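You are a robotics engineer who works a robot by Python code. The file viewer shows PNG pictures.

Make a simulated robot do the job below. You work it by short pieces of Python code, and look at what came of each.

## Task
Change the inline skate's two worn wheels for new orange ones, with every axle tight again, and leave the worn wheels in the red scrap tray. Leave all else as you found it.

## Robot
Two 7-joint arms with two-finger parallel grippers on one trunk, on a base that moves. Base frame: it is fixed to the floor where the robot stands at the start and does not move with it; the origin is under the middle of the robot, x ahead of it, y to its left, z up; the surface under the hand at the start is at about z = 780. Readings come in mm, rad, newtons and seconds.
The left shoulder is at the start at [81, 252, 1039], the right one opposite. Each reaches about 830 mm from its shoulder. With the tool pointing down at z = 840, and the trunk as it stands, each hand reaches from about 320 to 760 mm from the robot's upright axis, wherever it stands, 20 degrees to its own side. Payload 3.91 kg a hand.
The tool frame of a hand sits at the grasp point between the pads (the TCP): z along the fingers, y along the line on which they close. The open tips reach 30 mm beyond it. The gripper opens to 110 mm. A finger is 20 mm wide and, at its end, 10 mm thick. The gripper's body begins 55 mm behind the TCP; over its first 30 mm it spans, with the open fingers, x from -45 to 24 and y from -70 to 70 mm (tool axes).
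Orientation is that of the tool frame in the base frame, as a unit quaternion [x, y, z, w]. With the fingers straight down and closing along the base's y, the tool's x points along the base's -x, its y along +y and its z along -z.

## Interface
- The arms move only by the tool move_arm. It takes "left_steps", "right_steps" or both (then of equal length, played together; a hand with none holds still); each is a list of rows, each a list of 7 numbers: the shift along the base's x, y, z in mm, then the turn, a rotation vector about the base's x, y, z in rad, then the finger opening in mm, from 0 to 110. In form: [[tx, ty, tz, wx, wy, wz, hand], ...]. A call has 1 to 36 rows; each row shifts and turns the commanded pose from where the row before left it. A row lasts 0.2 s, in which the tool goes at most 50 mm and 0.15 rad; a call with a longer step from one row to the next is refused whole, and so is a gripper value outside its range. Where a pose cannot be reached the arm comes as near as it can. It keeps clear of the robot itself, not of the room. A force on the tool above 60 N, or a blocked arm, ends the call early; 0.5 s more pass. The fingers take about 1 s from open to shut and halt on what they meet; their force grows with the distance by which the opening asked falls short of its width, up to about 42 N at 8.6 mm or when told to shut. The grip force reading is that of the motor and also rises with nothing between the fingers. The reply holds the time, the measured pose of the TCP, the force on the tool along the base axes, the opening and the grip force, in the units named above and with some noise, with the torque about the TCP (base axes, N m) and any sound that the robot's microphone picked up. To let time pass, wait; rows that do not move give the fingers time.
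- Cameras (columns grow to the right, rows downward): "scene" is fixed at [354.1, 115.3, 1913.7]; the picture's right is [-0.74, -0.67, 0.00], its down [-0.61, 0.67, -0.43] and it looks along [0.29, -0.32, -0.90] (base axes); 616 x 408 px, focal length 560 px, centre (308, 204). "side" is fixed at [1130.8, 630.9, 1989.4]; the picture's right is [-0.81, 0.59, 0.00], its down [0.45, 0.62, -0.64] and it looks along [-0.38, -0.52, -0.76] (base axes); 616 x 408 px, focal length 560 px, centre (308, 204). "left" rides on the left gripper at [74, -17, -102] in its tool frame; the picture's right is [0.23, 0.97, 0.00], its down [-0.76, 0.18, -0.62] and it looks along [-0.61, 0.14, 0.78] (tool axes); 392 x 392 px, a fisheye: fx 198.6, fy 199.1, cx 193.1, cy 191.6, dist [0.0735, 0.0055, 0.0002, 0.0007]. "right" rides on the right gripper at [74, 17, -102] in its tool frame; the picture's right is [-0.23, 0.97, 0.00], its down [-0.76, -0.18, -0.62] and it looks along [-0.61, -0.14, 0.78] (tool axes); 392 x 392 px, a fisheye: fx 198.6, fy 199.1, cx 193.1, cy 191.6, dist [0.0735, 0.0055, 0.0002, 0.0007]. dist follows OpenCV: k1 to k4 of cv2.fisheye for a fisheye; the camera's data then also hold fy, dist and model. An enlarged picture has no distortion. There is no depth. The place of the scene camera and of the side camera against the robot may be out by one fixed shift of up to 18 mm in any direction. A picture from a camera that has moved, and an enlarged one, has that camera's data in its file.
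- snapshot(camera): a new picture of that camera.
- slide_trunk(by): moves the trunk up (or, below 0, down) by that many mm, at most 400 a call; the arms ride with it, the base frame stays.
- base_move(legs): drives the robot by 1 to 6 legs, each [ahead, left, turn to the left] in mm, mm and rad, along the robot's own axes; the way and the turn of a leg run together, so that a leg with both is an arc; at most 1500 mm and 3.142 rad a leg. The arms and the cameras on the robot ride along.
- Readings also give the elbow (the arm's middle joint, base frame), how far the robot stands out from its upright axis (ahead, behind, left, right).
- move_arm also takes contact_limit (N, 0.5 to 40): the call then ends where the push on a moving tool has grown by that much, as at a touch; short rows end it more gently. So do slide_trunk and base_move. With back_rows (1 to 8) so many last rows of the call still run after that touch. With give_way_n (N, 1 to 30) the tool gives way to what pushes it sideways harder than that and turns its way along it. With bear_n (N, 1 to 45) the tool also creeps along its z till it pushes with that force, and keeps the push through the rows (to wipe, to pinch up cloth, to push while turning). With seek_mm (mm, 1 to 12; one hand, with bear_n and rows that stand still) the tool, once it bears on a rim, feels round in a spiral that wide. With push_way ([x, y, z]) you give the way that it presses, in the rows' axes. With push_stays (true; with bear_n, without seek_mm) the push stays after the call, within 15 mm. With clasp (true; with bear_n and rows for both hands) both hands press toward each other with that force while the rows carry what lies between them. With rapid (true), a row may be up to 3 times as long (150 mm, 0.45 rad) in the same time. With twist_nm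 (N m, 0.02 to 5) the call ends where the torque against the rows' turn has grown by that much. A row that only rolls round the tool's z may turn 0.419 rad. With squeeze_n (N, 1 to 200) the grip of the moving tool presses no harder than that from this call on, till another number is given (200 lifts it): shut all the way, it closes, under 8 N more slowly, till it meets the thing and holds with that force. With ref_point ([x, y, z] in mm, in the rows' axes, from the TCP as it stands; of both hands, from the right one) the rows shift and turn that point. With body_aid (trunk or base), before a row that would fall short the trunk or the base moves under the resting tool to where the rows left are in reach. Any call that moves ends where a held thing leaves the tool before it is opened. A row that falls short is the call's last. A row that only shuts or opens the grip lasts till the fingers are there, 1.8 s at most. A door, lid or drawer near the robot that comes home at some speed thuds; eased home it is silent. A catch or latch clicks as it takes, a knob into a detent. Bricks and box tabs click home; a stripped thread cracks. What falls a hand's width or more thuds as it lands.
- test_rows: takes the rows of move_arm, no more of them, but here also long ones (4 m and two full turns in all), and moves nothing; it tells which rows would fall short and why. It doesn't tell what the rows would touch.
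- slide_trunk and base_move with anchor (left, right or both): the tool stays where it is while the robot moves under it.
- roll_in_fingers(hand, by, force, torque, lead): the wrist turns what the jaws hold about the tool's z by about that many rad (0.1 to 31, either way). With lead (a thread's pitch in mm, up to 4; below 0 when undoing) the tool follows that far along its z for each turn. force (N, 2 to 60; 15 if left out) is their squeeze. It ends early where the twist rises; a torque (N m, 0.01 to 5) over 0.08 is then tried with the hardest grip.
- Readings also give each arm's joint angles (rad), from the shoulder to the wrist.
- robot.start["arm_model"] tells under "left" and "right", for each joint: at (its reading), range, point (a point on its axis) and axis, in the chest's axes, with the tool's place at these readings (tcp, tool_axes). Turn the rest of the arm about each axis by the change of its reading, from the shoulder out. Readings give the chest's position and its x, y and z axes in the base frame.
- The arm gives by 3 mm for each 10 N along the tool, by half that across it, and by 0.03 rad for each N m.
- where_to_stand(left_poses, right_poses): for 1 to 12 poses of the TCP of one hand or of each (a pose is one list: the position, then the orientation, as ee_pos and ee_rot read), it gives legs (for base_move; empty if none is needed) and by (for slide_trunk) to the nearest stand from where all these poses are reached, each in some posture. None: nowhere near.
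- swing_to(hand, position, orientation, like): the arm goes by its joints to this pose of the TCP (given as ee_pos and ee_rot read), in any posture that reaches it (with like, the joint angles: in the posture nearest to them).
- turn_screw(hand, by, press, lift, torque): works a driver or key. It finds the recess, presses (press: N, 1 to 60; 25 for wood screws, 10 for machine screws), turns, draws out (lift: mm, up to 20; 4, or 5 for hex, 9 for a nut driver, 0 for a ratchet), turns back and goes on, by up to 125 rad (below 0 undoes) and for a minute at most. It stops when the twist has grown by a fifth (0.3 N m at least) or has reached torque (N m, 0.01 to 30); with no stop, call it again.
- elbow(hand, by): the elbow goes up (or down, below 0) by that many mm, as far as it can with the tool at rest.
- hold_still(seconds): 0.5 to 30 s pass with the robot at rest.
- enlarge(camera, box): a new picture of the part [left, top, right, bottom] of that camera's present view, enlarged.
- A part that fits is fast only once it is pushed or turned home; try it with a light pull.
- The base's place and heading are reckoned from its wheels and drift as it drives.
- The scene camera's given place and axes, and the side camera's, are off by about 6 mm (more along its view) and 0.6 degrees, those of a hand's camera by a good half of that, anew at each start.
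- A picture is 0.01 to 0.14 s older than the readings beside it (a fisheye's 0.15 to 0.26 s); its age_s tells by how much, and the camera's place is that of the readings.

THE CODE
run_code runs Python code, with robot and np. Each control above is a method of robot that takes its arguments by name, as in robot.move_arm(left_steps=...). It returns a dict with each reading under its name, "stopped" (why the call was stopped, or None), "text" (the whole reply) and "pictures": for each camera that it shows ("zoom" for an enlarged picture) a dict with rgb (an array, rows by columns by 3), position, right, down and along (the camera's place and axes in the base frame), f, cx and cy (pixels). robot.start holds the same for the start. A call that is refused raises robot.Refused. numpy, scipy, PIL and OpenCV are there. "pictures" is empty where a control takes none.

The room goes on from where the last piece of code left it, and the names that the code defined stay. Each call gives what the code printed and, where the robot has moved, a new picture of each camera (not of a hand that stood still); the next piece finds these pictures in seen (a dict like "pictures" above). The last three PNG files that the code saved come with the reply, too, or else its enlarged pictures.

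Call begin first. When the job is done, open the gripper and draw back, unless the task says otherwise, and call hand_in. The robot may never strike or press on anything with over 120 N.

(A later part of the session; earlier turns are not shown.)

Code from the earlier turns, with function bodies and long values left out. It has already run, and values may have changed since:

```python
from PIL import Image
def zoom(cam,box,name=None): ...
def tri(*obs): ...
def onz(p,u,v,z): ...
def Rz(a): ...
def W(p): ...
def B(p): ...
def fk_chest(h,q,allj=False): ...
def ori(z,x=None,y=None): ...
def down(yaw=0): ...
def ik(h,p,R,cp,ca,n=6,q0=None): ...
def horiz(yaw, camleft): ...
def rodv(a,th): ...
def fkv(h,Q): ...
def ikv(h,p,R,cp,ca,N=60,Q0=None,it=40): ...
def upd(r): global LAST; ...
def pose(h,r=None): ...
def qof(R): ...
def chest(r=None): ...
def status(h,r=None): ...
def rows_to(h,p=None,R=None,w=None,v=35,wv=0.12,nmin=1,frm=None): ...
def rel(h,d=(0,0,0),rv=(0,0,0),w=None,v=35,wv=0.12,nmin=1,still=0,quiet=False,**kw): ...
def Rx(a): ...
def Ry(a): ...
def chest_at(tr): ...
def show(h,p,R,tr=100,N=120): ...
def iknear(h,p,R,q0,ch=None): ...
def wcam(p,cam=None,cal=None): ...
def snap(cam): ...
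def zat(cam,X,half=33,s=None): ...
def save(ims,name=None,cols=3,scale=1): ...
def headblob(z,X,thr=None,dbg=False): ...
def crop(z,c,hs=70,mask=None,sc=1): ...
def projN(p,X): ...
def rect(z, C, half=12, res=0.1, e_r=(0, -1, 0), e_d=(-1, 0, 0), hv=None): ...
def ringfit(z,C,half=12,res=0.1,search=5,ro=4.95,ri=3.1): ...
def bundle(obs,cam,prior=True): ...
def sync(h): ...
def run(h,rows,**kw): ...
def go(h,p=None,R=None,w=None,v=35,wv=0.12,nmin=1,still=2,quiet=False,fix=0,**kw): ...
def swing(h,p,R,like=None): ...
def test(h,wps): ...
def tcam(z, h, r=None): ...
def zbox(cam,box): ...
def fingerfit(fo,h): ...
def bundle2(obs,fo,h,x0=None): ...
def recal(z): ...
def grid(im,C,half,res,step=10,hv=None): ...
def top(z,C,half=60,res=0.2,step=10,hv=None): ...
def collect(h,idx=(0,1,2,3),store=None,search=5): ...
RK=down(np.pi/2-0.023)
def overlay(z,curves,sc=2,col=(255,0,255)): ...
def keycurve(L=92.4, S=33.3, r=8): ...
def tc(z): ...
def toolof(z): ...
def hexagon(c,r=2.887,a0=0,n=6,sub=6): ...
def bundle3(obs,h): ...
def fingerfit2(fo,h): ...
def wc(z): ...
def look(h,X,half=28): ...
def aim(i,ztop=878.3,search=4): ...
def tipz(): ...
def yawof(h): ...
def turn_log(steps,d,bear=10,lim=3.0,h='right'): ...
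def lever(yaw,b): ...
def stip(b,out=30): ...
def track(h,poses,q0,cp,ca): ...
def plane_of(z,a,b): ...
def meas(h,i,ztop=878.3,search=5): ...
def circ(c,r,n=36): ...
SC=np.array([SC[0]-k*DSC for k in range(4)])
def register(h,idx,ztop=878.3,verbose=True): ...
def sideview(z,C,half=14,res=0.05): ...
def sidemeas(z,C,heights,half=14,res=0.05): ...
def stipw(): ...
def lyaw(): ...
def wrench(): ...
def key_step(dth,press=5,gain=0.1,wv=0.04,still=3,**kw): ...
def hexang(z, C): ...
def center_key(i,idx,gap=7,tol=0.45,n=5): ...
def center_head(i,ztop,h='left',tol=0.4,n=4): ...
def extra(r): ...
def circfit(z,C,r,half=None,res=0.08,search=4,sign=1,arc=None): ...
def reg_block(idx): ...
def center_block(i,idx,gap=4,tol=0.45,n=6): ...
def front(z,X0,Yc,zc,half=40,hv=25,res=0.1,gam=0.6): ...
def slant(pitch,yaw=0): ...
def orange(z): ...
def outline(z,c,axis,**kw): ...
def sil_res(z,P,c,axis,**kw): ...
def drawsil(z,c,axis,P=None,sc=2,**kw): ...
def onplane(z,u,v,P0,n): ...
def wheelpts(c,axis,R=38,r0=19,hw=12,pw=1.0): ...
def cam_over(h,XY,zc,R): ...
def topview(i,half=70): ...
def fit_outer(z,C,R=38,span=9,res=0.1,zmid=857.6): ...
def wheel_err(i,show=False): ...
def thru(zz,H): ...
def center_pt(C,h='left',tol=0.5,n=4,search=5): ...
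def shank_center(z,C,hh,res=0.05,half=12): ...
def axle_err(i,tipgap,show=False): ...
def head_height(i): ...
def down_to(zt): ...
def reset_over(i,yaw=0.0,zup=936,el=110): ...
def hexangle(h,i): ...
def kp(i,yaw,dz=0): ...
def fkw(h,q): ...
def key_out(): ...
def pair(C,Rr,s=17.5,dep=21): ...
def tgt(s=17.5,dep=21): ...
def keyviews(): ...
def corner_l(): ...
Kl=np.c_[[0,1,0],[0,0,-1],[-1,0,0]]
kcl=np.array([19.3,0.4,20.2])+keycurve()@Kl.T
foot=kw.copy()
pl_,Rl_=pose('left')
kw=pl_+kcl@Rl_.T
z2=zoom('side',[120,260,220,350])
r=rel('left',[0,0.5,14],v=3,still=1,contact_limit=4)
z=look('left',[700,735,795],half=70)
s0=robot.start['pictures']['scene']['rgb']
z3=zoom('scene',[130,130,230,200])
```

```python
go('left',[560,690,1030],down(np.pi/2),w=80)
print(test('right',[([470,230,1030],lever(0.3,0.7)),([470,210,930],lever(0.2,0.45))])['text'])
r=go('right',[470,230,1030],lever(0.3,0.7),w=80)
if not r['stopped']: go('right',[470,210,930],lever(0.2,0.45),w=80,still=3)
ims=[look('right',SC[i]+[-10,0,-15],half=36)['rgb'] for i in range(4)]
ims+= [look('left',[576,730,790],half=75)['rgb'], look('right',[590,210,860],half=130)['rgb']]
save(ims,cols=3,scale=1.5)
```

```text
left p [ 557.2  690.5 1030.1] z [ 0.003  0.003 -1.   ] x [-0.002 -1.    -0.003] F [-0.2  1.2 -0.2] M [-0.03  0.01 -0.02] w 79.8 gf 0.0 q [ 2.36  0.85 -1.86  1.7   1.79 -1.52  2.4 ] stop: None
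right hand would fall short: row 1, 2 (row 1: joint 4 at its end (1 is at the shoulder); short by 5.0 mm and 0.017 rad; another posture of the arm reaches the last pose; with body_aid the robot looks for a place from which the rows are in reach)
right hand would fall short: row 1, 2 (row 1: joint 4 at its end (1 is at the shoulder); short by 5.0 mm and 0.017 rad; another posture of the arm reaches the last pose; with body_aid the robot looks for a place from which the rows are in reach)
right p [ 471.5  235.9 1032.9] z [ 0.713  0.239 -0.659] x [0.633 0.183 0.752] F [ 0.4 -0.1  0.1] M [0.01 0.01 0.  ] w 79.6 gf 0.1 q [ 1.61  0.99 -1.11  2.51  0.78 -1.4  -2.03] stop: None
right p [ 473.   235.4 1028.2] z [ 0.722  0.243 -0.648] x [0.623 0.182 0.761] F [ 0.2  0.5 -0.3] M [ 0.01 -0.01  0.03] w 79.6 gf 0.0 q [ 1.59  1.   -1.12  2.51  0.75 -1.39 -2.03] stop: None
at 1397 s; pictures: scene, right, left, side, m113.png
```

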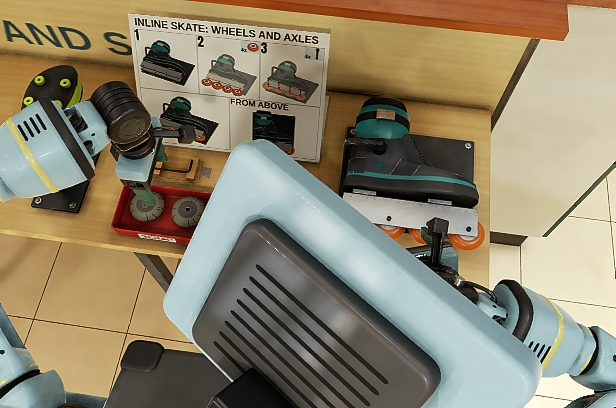

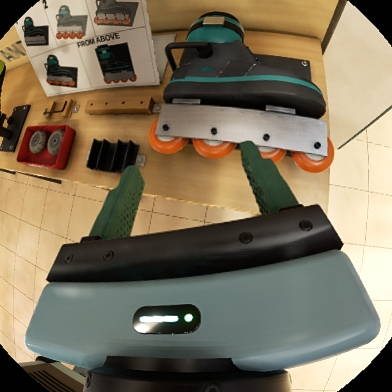

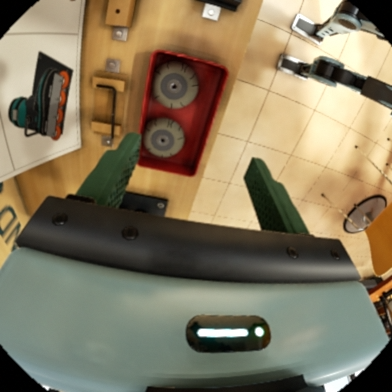

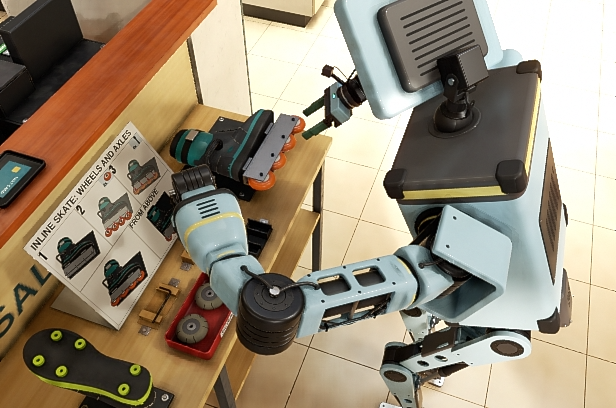

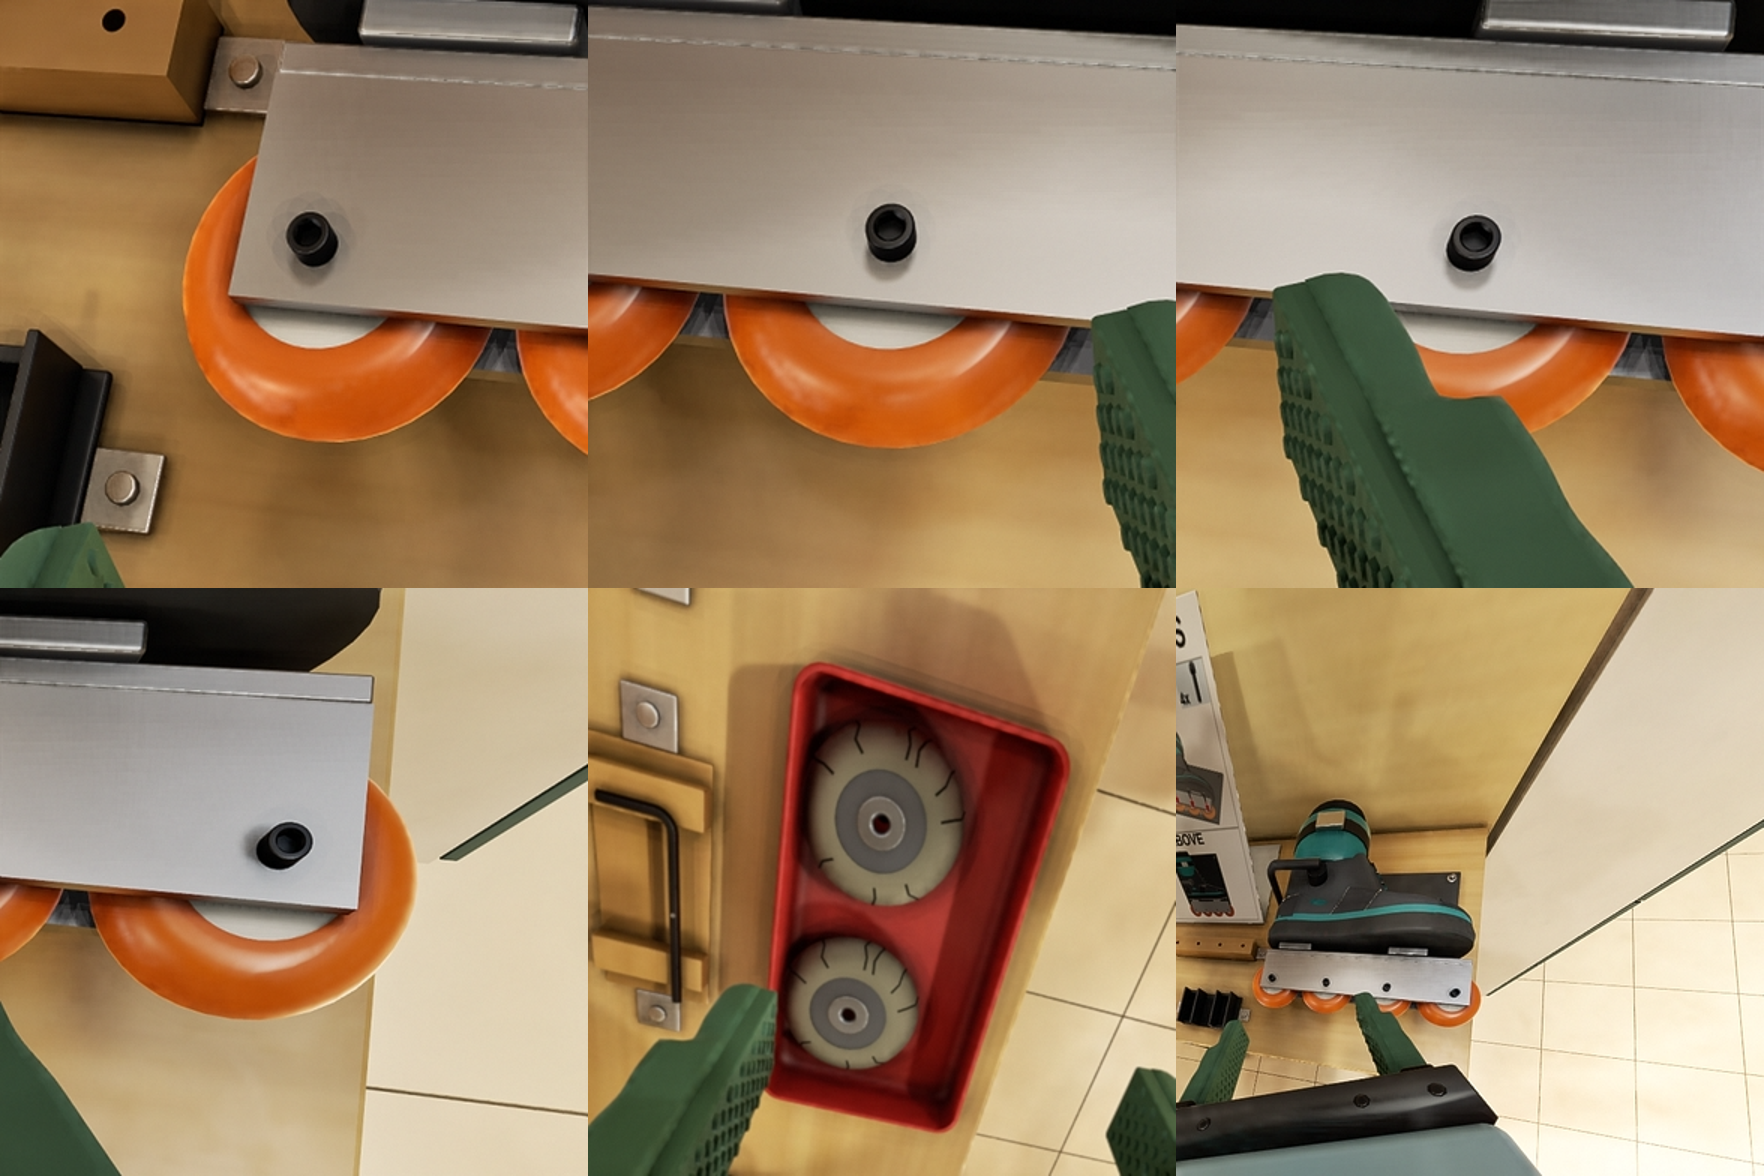

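```python
sync('right'); sync('left')
r=upd(robot.base_move(legs=[[-220,0,0]])); print(r['stopped'],r['robot x, y, heading']); sync('left'); sync('right')
r=upd(robot.hold_still(seconds=2)); print(r['text'])
a=robot.snapshot(camera='scene')['pictures']['scene']['rgb']; b=robot.snapshot(camera='side')['pictures']['side']['rgb']
save([robot.start['pictures']['scene']['rgb'],a,robot.start['pictures']['side']['rgb'],b],cols=2,scale=1.5)
```

```text
None [244.0, 397.6, -1.014]
t: 1401.2
left_ee_pos: [763.0, 104.1, 1029.9]
left_ee_rot: [-0.289, 0.957, 0.0, 0.001]
left_force: [-0.4, -0.2, 0.4]
left_mean force: [0.2, -0.05, -0.09]
left_moment: [-0.02, 0.0, -0.03]
left_width: 79.8
left_finger_force: 0.2
left_joint angles: [2.361, 0.853, -1.862, 1.698, 1.791, -1.52, 2.403]
left_elbow: [812.1, 407.7, 1228.5]
right_ee_pos: [336.8, -78.4, 1029.2]
right_ee_rot: [0.855, -0.306, 0.397, 0.131]
right_force: [-0.1, -0.1, 0.4]
right_mean force: [0.04, 0.1, -0.05]
right_moment: [-0.02, -0.02, -0.02]
right_width: 79.6
right_finger_force: 0.0
right_joint angles: [1.592, 0.997, -1.121, 2.51, 0.75, -1.388, -2.033]
right_elbow: [-60.5, -88.8, 1079.5]
trunk travel left (down, up): [-415.0, 99.0]
robot x, y, heading: [243.8, 397.9, -1.014]
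stands out: [579.0, 284.0, 559.0, 589.0]
chest position: [268.8, 360.8, 1162.6]
chest axes: [[0.4796, -0.7673, -0.4257], [0.848, 0.53, 0.0], [0.2256, -0.361, 0.9048]]
at 1401 s; pictures: scene, right, left, side, m114.png
```

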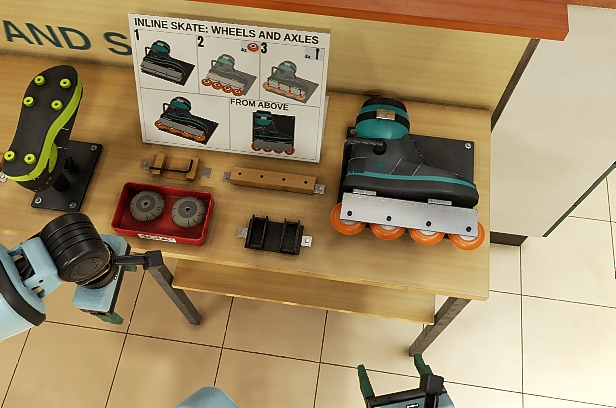

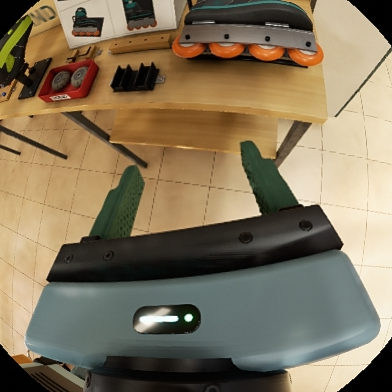

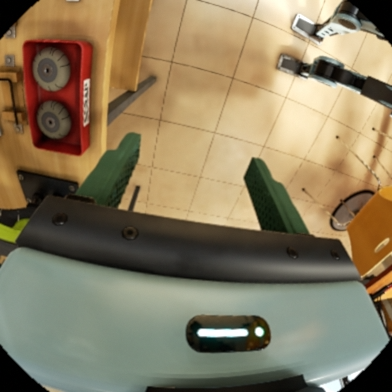

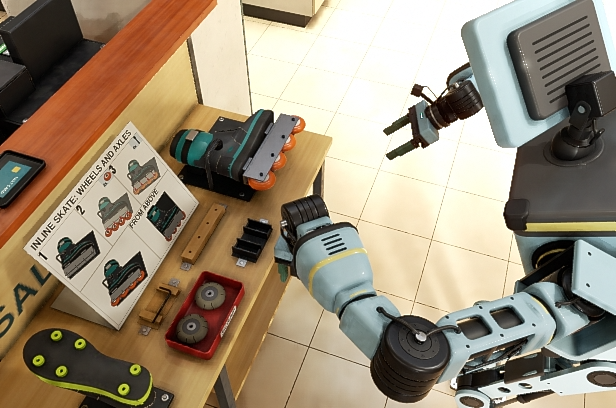

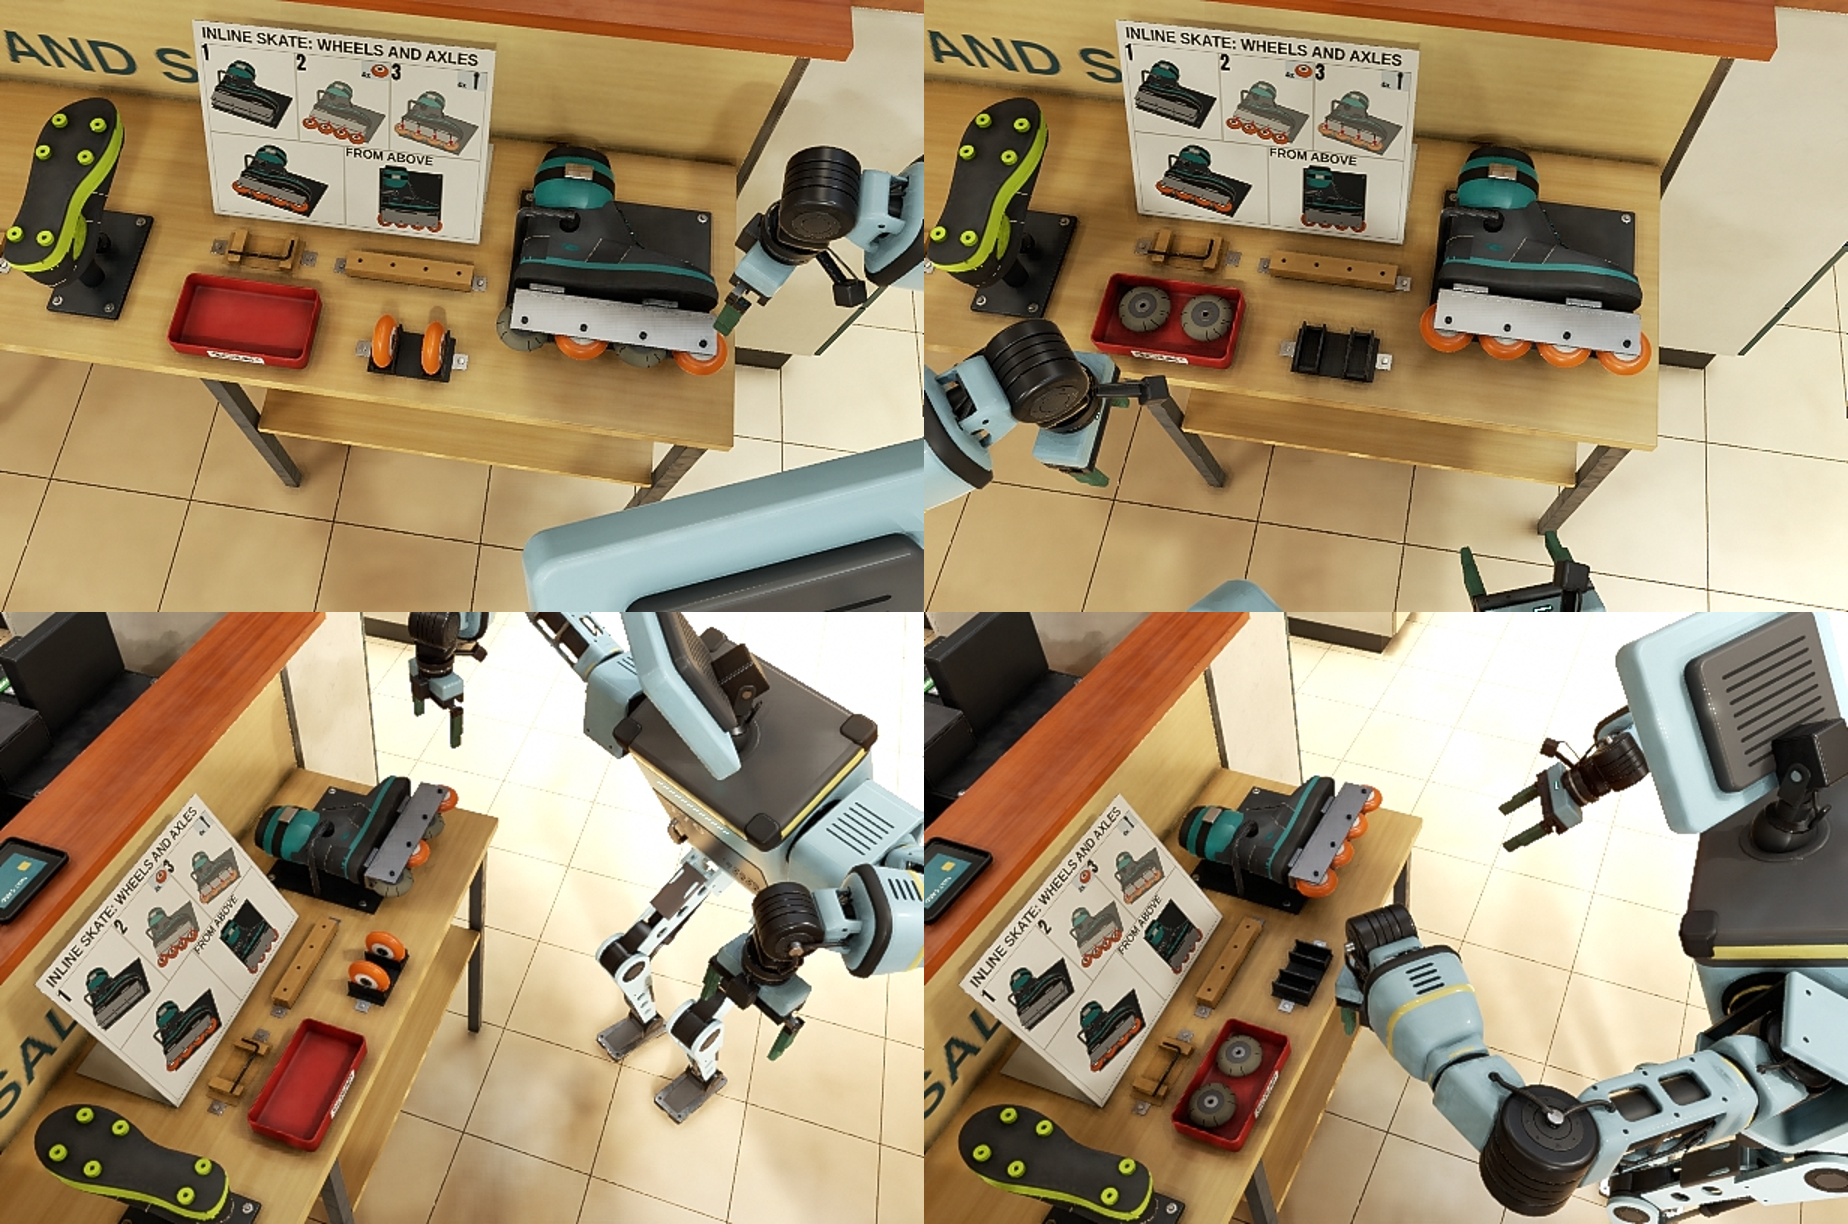

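Request:
hand_in()

```text
Handed in.
```

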